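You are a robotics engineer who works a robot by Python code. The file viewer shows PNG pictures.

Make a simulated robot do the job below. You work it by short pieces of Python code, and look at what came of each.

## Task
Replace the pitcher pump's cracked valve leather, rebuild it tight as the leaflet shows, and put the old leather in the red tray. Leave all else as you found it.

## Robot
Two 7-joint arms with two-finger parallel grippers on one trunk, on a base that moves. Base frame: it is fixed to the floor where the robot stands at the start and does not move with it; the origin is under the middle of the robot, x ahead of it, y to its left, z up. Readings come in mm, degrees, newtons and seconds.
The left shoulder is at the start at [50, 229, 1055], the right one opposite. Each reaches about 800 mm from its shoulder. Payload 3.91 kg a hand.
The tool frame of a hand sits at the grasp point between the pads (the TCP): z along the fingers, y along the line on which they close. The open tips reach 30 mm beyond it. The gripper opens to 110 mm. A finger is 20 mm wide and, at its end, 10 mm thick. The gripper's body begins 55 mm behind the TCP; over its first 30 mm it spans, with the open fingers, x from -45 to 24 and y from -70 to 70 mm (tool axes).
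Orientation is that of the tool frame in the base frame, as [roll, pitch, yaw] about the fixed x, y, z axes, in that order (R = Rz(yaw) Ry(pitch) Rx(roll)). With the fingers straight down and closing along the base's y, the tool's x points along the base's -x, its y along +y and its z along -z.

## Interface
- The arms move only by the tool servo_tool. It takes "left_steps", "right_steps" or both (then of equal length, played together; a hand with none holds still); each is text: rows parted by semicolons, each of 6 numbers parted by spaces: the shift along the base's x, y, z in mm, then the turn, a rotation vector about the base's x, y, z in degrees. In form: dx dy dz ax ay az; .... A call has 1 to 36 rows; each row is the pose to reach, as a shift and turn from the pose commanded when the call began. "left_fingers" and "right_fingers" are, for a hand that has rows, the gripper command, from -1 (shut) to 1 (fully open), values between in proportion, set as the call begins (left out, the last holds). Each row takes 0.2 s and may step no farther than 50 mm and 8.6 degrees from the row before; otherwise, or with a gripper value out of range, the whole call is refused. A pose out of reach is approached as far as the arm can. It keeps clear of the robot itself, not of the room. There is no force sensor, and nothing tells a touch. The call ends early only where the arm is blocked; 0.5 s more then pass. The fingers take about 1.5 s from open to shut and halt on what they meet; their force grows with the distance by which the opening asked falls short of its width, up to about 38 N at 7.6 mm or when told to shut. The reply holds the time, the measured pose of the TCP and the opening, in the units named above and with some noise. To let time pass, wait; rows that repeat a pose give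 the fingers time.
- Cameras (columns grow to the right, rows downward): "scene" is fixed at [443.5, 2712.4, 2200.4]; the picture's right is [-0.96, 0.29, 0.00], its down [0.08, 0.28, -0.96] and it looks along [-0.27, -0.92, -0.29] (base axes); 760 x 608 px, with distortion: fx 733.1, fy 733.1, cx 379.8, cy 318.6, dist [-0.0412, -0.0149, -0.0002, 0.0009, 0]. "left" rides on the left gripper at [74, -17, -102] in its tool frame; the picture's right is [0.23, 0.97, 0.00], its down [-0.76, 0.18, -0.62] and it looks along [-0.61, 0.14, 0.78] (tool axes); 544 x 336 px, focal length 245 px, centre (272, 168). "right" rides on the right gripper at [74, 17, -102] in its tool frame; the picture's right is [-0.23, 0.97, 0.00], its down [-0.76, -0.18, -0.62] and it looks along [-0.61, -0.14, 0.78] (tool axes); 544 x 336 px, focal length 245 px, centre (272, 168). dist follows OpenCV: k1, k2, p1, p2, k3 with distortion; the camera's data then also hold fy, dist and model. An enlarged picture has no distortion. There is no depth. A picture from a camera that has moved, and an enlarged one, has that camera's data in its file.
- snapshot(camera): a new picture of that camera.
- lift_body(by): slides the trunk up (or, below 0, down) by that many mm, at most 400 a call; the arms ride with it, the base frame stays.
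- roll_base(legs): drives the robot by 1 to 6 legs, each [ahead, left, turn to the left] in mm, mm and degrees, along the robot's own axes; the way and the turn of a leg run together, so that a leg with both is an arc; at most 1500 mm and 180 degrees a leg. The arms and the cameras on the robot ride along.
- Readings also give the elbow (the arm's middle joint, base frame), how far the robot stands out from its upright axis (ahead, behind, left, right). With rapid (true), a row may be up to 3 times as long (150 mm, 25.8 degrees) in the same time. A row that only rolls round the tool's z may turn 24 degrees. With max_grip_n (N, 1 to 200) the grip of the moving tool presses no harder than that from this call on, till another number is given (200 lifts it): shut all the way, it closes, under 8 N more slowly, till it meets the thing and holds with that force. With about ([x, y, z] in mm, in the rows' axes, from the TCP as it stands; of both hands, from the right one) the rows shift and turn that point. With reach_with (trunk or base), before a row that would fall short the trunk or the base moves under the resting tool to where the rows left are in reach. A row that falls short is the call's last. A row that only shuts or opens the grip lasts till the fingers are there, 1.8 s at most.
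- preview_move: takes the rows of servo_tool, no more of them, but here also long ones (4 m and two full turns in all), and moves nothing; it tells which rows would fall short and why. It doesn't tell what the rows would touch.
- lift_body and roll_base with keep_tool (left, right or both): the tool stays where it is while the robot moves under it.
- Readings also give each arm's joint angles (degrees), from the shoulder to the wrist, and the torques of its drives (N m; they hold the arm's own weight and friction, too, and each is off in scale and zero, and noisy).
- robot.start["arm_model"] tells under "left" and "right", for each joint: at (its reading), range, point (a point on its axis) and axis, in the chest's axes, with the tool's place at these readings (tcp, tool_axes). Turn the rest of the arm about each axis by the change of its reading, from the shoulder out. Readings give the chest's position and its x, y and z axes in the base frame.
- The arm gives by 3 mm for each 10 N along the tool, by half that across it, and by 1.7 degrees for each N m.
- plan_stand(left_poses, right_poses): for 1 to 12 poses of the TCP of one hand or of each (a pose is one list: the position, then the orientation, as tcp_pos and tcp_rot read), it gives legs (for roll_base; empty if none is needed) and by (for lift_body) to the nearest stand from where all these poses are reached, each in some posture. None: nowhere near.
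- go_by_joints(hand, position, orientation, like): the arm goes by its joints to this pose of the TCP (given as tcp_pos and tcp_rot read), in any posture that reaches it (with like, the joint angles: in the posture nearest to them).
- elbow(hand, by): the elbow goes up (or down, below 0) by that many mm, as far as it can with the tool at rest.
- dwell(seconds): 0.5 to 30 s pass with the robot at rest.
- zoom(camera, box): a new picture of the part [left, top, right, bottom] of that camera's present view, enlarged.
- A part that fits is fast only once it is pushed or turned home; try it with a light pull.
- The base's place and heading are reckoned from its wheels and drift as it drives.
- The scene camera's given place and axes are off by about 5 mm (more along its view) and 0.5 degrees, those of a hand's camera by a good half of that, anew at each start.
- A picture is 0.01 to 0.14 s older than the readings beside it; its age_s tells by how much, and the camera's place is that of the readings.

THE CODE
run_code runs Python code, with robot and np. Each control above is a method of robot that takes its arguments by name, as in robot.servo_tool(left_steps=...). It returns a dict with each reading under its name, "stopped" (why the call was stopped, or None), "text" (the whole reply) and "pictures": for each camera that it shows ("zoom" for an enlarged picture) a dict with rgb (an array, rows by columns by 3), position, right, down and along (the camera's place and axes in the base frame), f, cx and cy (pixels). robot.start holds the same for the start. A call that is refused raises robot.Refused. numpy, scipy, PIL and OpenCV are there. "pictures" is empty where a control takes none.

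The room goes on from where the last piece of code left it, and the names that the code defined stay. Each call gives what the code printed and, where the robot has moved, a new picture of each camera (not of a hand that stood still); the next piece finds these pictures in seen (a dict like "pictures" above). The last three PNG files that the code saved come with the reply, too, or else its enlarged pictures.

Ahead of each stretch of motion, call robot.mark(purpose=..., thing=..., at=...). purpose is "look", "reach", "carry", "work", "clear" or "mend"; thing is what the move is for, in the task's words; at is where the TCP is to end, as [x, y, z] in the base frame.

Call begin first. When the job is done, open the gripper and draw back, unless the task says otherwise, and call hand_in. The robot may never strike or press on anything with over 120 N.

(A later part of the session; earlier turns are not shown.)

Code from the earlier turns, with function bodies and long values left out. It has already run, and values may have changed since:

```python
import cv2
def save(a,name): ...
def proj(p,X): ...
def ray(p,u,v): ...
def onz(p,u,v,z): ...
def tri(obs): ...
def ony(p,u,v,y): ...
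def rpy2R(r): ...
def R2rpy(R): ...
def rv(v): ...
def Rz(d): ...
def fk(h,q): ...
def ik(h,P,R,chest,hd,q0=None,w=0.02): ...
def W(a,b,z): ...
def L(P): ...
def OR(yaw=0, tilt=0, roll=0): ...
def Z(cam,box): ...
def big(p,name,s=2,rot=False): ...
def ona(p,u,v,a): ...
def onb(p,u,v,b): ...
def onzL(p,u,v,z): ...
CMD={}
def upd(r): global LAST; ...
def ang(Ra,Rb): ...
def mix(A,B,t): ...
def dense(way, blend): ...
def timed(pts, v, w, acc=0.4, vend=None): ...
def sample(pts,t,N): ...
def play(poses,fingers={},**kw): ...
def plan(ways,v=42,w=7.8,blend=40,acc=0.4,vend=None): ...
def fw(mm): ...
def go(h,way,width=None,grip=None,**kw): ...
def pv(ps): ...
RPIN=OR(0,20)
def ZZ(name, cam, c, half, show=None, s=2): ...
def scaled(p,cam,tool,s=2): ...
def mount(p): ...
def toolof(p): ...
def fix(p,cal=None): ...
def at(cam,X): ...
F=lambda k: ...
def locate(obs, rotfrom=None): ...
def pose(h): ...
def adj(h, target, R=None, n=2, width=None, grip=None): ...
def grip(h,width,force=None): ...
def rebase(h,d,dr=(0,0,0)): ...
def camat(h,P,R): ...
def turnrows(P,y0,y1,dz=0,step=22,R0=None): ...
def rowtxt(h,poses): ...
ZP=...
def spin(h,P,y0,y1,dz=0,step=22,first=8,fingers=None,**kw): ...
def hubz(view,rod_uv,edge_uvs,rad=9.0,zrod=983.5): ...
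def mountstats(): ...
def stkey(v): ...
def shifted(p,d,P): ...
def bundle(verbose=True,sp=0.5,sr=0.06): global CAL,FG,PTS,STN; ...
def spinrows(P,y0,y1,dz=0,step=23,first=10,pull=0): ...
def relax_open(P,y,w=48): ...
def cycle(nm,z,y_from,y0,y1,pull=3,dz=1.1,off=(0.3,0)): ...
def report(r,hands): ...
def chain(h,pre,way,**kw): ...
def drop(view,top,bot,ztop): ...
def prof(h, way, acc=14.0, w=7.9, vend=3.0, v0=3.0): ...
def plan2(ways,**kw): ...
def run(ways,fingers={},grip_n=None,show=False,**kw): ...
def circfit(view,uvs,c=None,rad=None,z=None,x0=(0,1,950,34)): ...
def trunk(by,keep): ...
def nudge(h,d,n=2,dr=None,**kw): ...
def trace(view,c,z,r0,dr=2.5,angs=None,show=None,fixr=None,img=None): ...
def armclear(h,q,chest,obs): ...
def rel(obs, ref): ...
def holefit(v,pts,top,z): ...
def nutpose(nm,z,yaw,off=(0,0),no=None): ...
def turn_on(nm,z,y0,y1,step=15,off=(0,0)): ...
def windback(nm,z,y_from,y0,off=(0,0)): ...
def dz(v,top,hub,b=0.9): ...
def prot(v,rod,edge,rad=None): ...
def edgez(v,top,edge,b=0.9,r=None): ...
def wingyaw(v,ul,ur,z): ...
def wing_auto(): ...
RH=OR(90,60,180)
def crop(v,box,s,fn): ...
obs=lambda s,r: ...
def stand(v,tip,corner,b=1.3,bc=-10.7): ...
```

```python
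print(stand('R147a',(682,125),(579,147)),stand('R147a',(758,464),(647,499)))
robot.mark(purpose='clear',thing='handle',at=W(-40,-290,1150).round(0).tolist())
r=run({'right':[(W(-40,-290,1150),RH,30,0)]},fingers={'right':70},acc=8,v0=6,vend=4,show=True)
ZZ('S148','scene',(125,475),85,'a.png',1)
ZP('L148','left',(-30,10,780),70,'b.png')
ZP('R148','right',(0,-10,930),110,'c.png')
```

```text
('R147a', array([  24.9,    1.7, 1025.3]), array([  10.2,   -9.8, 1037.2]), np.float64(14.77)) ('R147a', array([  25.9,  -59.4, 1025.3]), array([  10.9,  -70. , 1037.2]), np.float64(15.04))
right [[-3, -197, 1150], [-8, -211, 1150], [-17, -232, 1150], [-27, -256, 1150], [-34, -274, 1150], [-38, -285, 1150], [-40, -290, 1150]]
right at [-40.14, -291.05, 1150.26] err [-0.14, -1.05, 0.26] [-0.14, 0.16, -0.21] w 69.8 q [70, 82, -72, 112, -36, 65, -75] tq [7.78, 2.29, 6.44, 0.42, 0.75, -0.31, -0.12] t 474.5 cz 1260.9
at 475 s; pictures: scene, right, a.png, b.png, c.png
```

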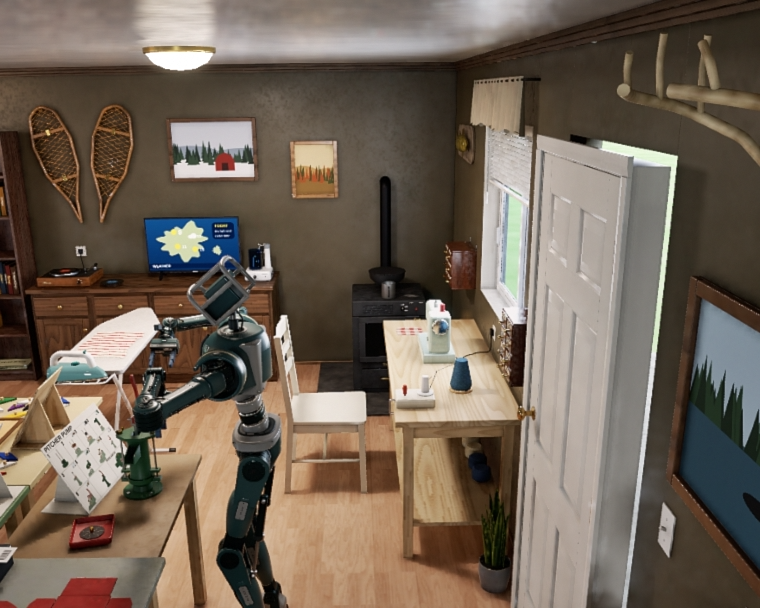

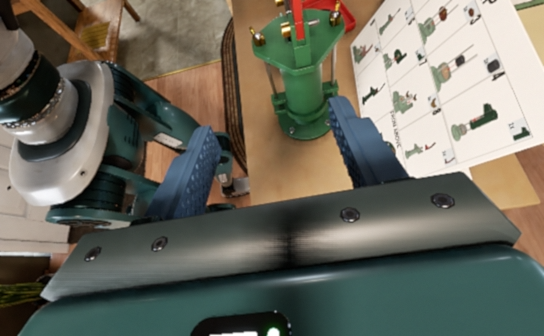

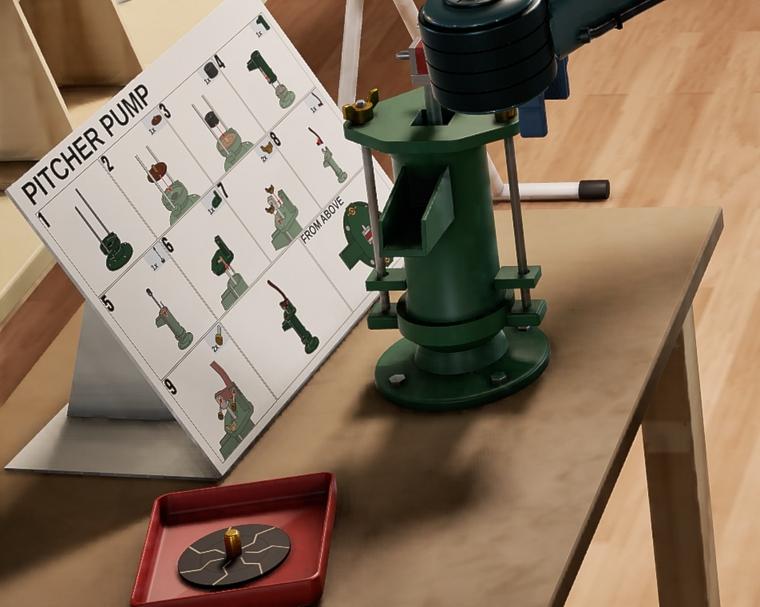

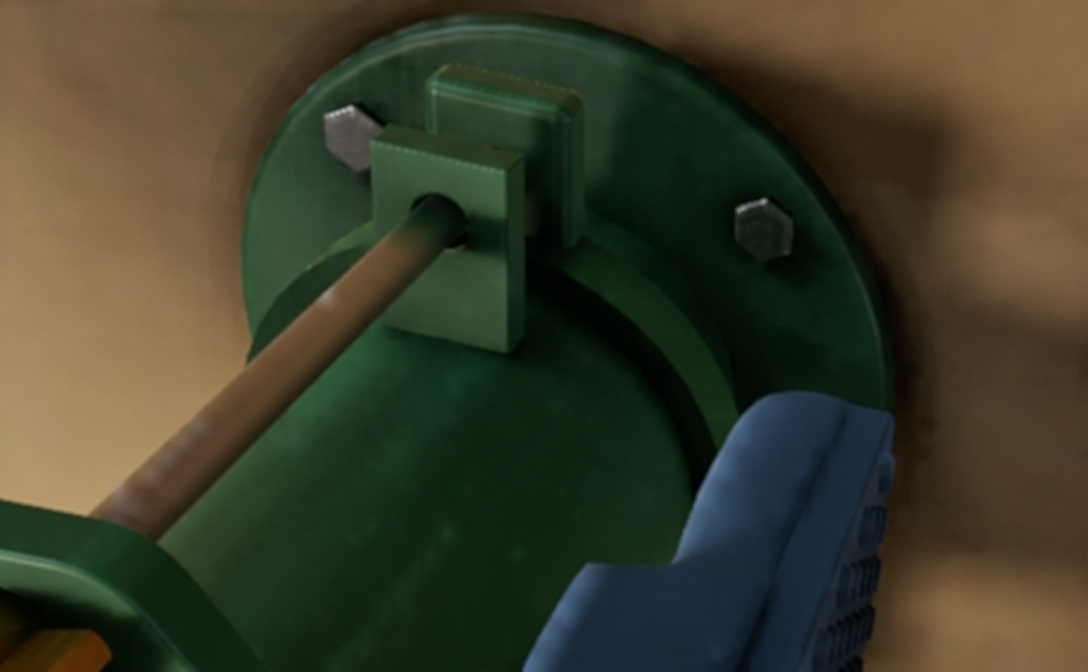

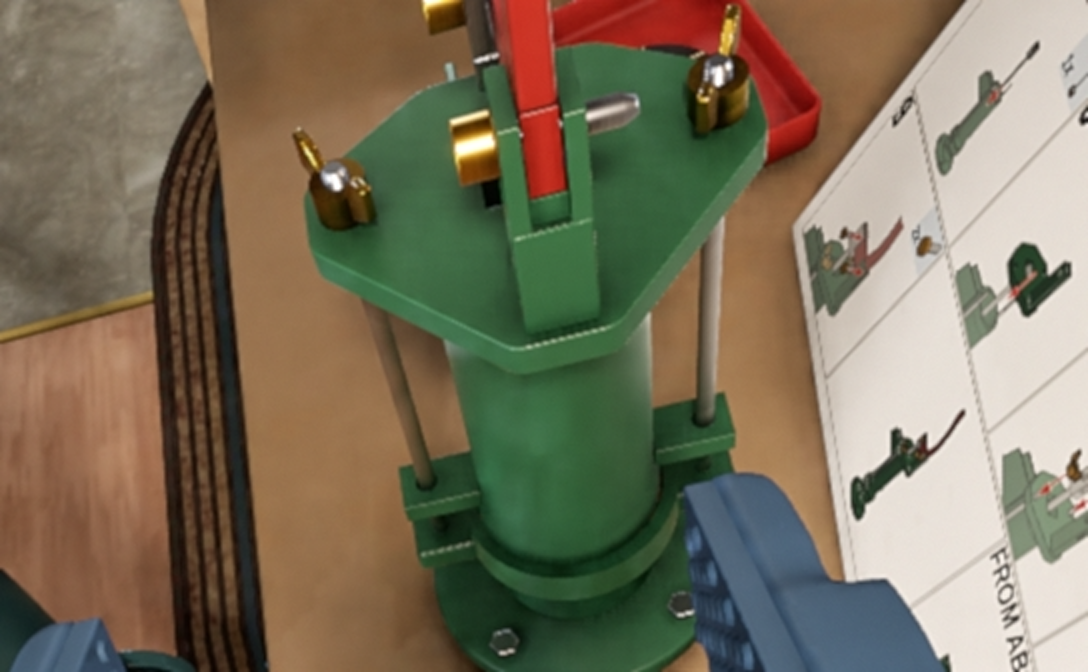

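```python
a=robot.start['pictures']['scene']['rgb'];b=robot.snapshot(camera='scene')['pictures']['scene']['rgb']
box=(0,340,260,608)
c=np.hstack([cv2.resize(x[box[1]:box[3],box[0]:box[2]],None,fx=2.4,fy=2.4,interpolation=cv2.INTER_CUBIC) for x in (a,b)])
save(c,'a.png')
d=np.abs(cv2.GaussianBlur(a,(3,3),0).astype(int)-cv2.GaussianBlur(b,(3,3),0).astype(int)).max(2)
save(np.dstack([np.clip(d*4,0,255).astype(np.uint8)]*3),'b.png')
```

```text
at 475 s; pictures: a.png, b.png
```

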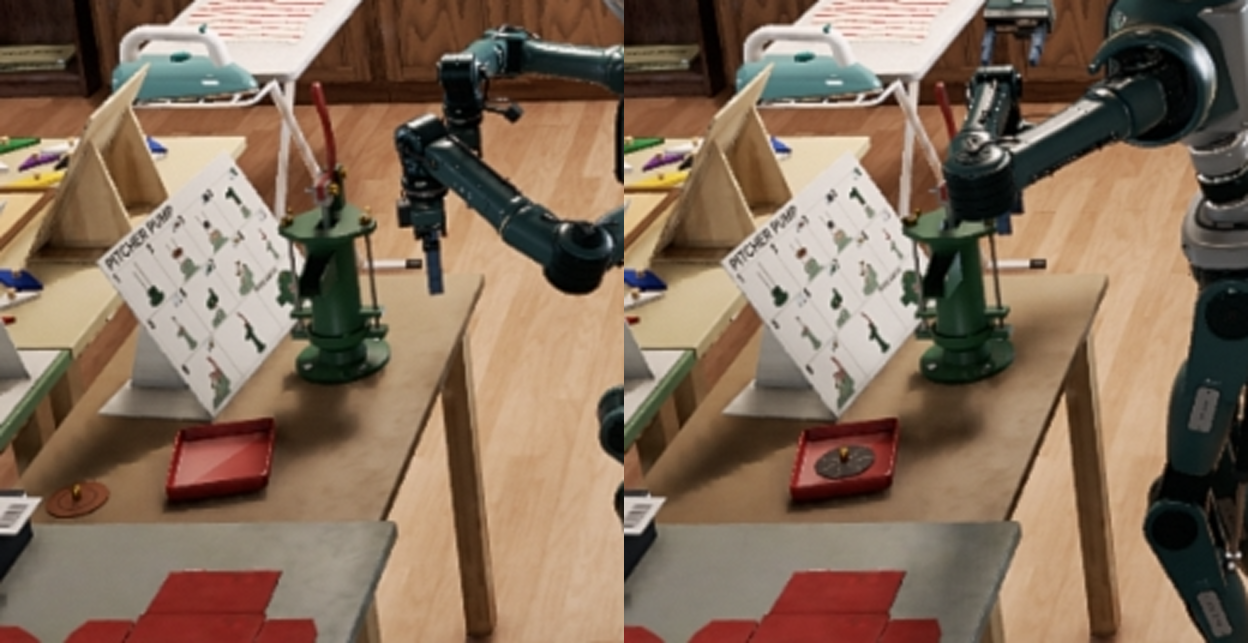

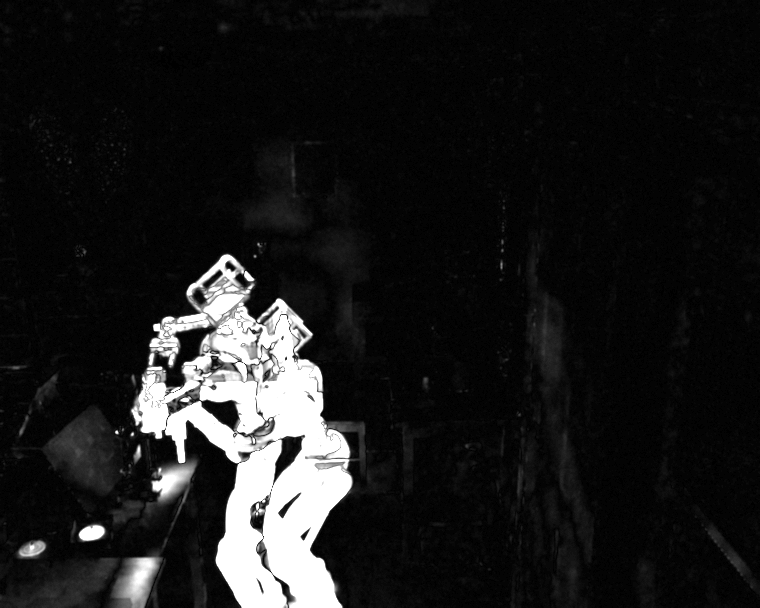

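Request:
hand_in()

```text
Handed in.
```

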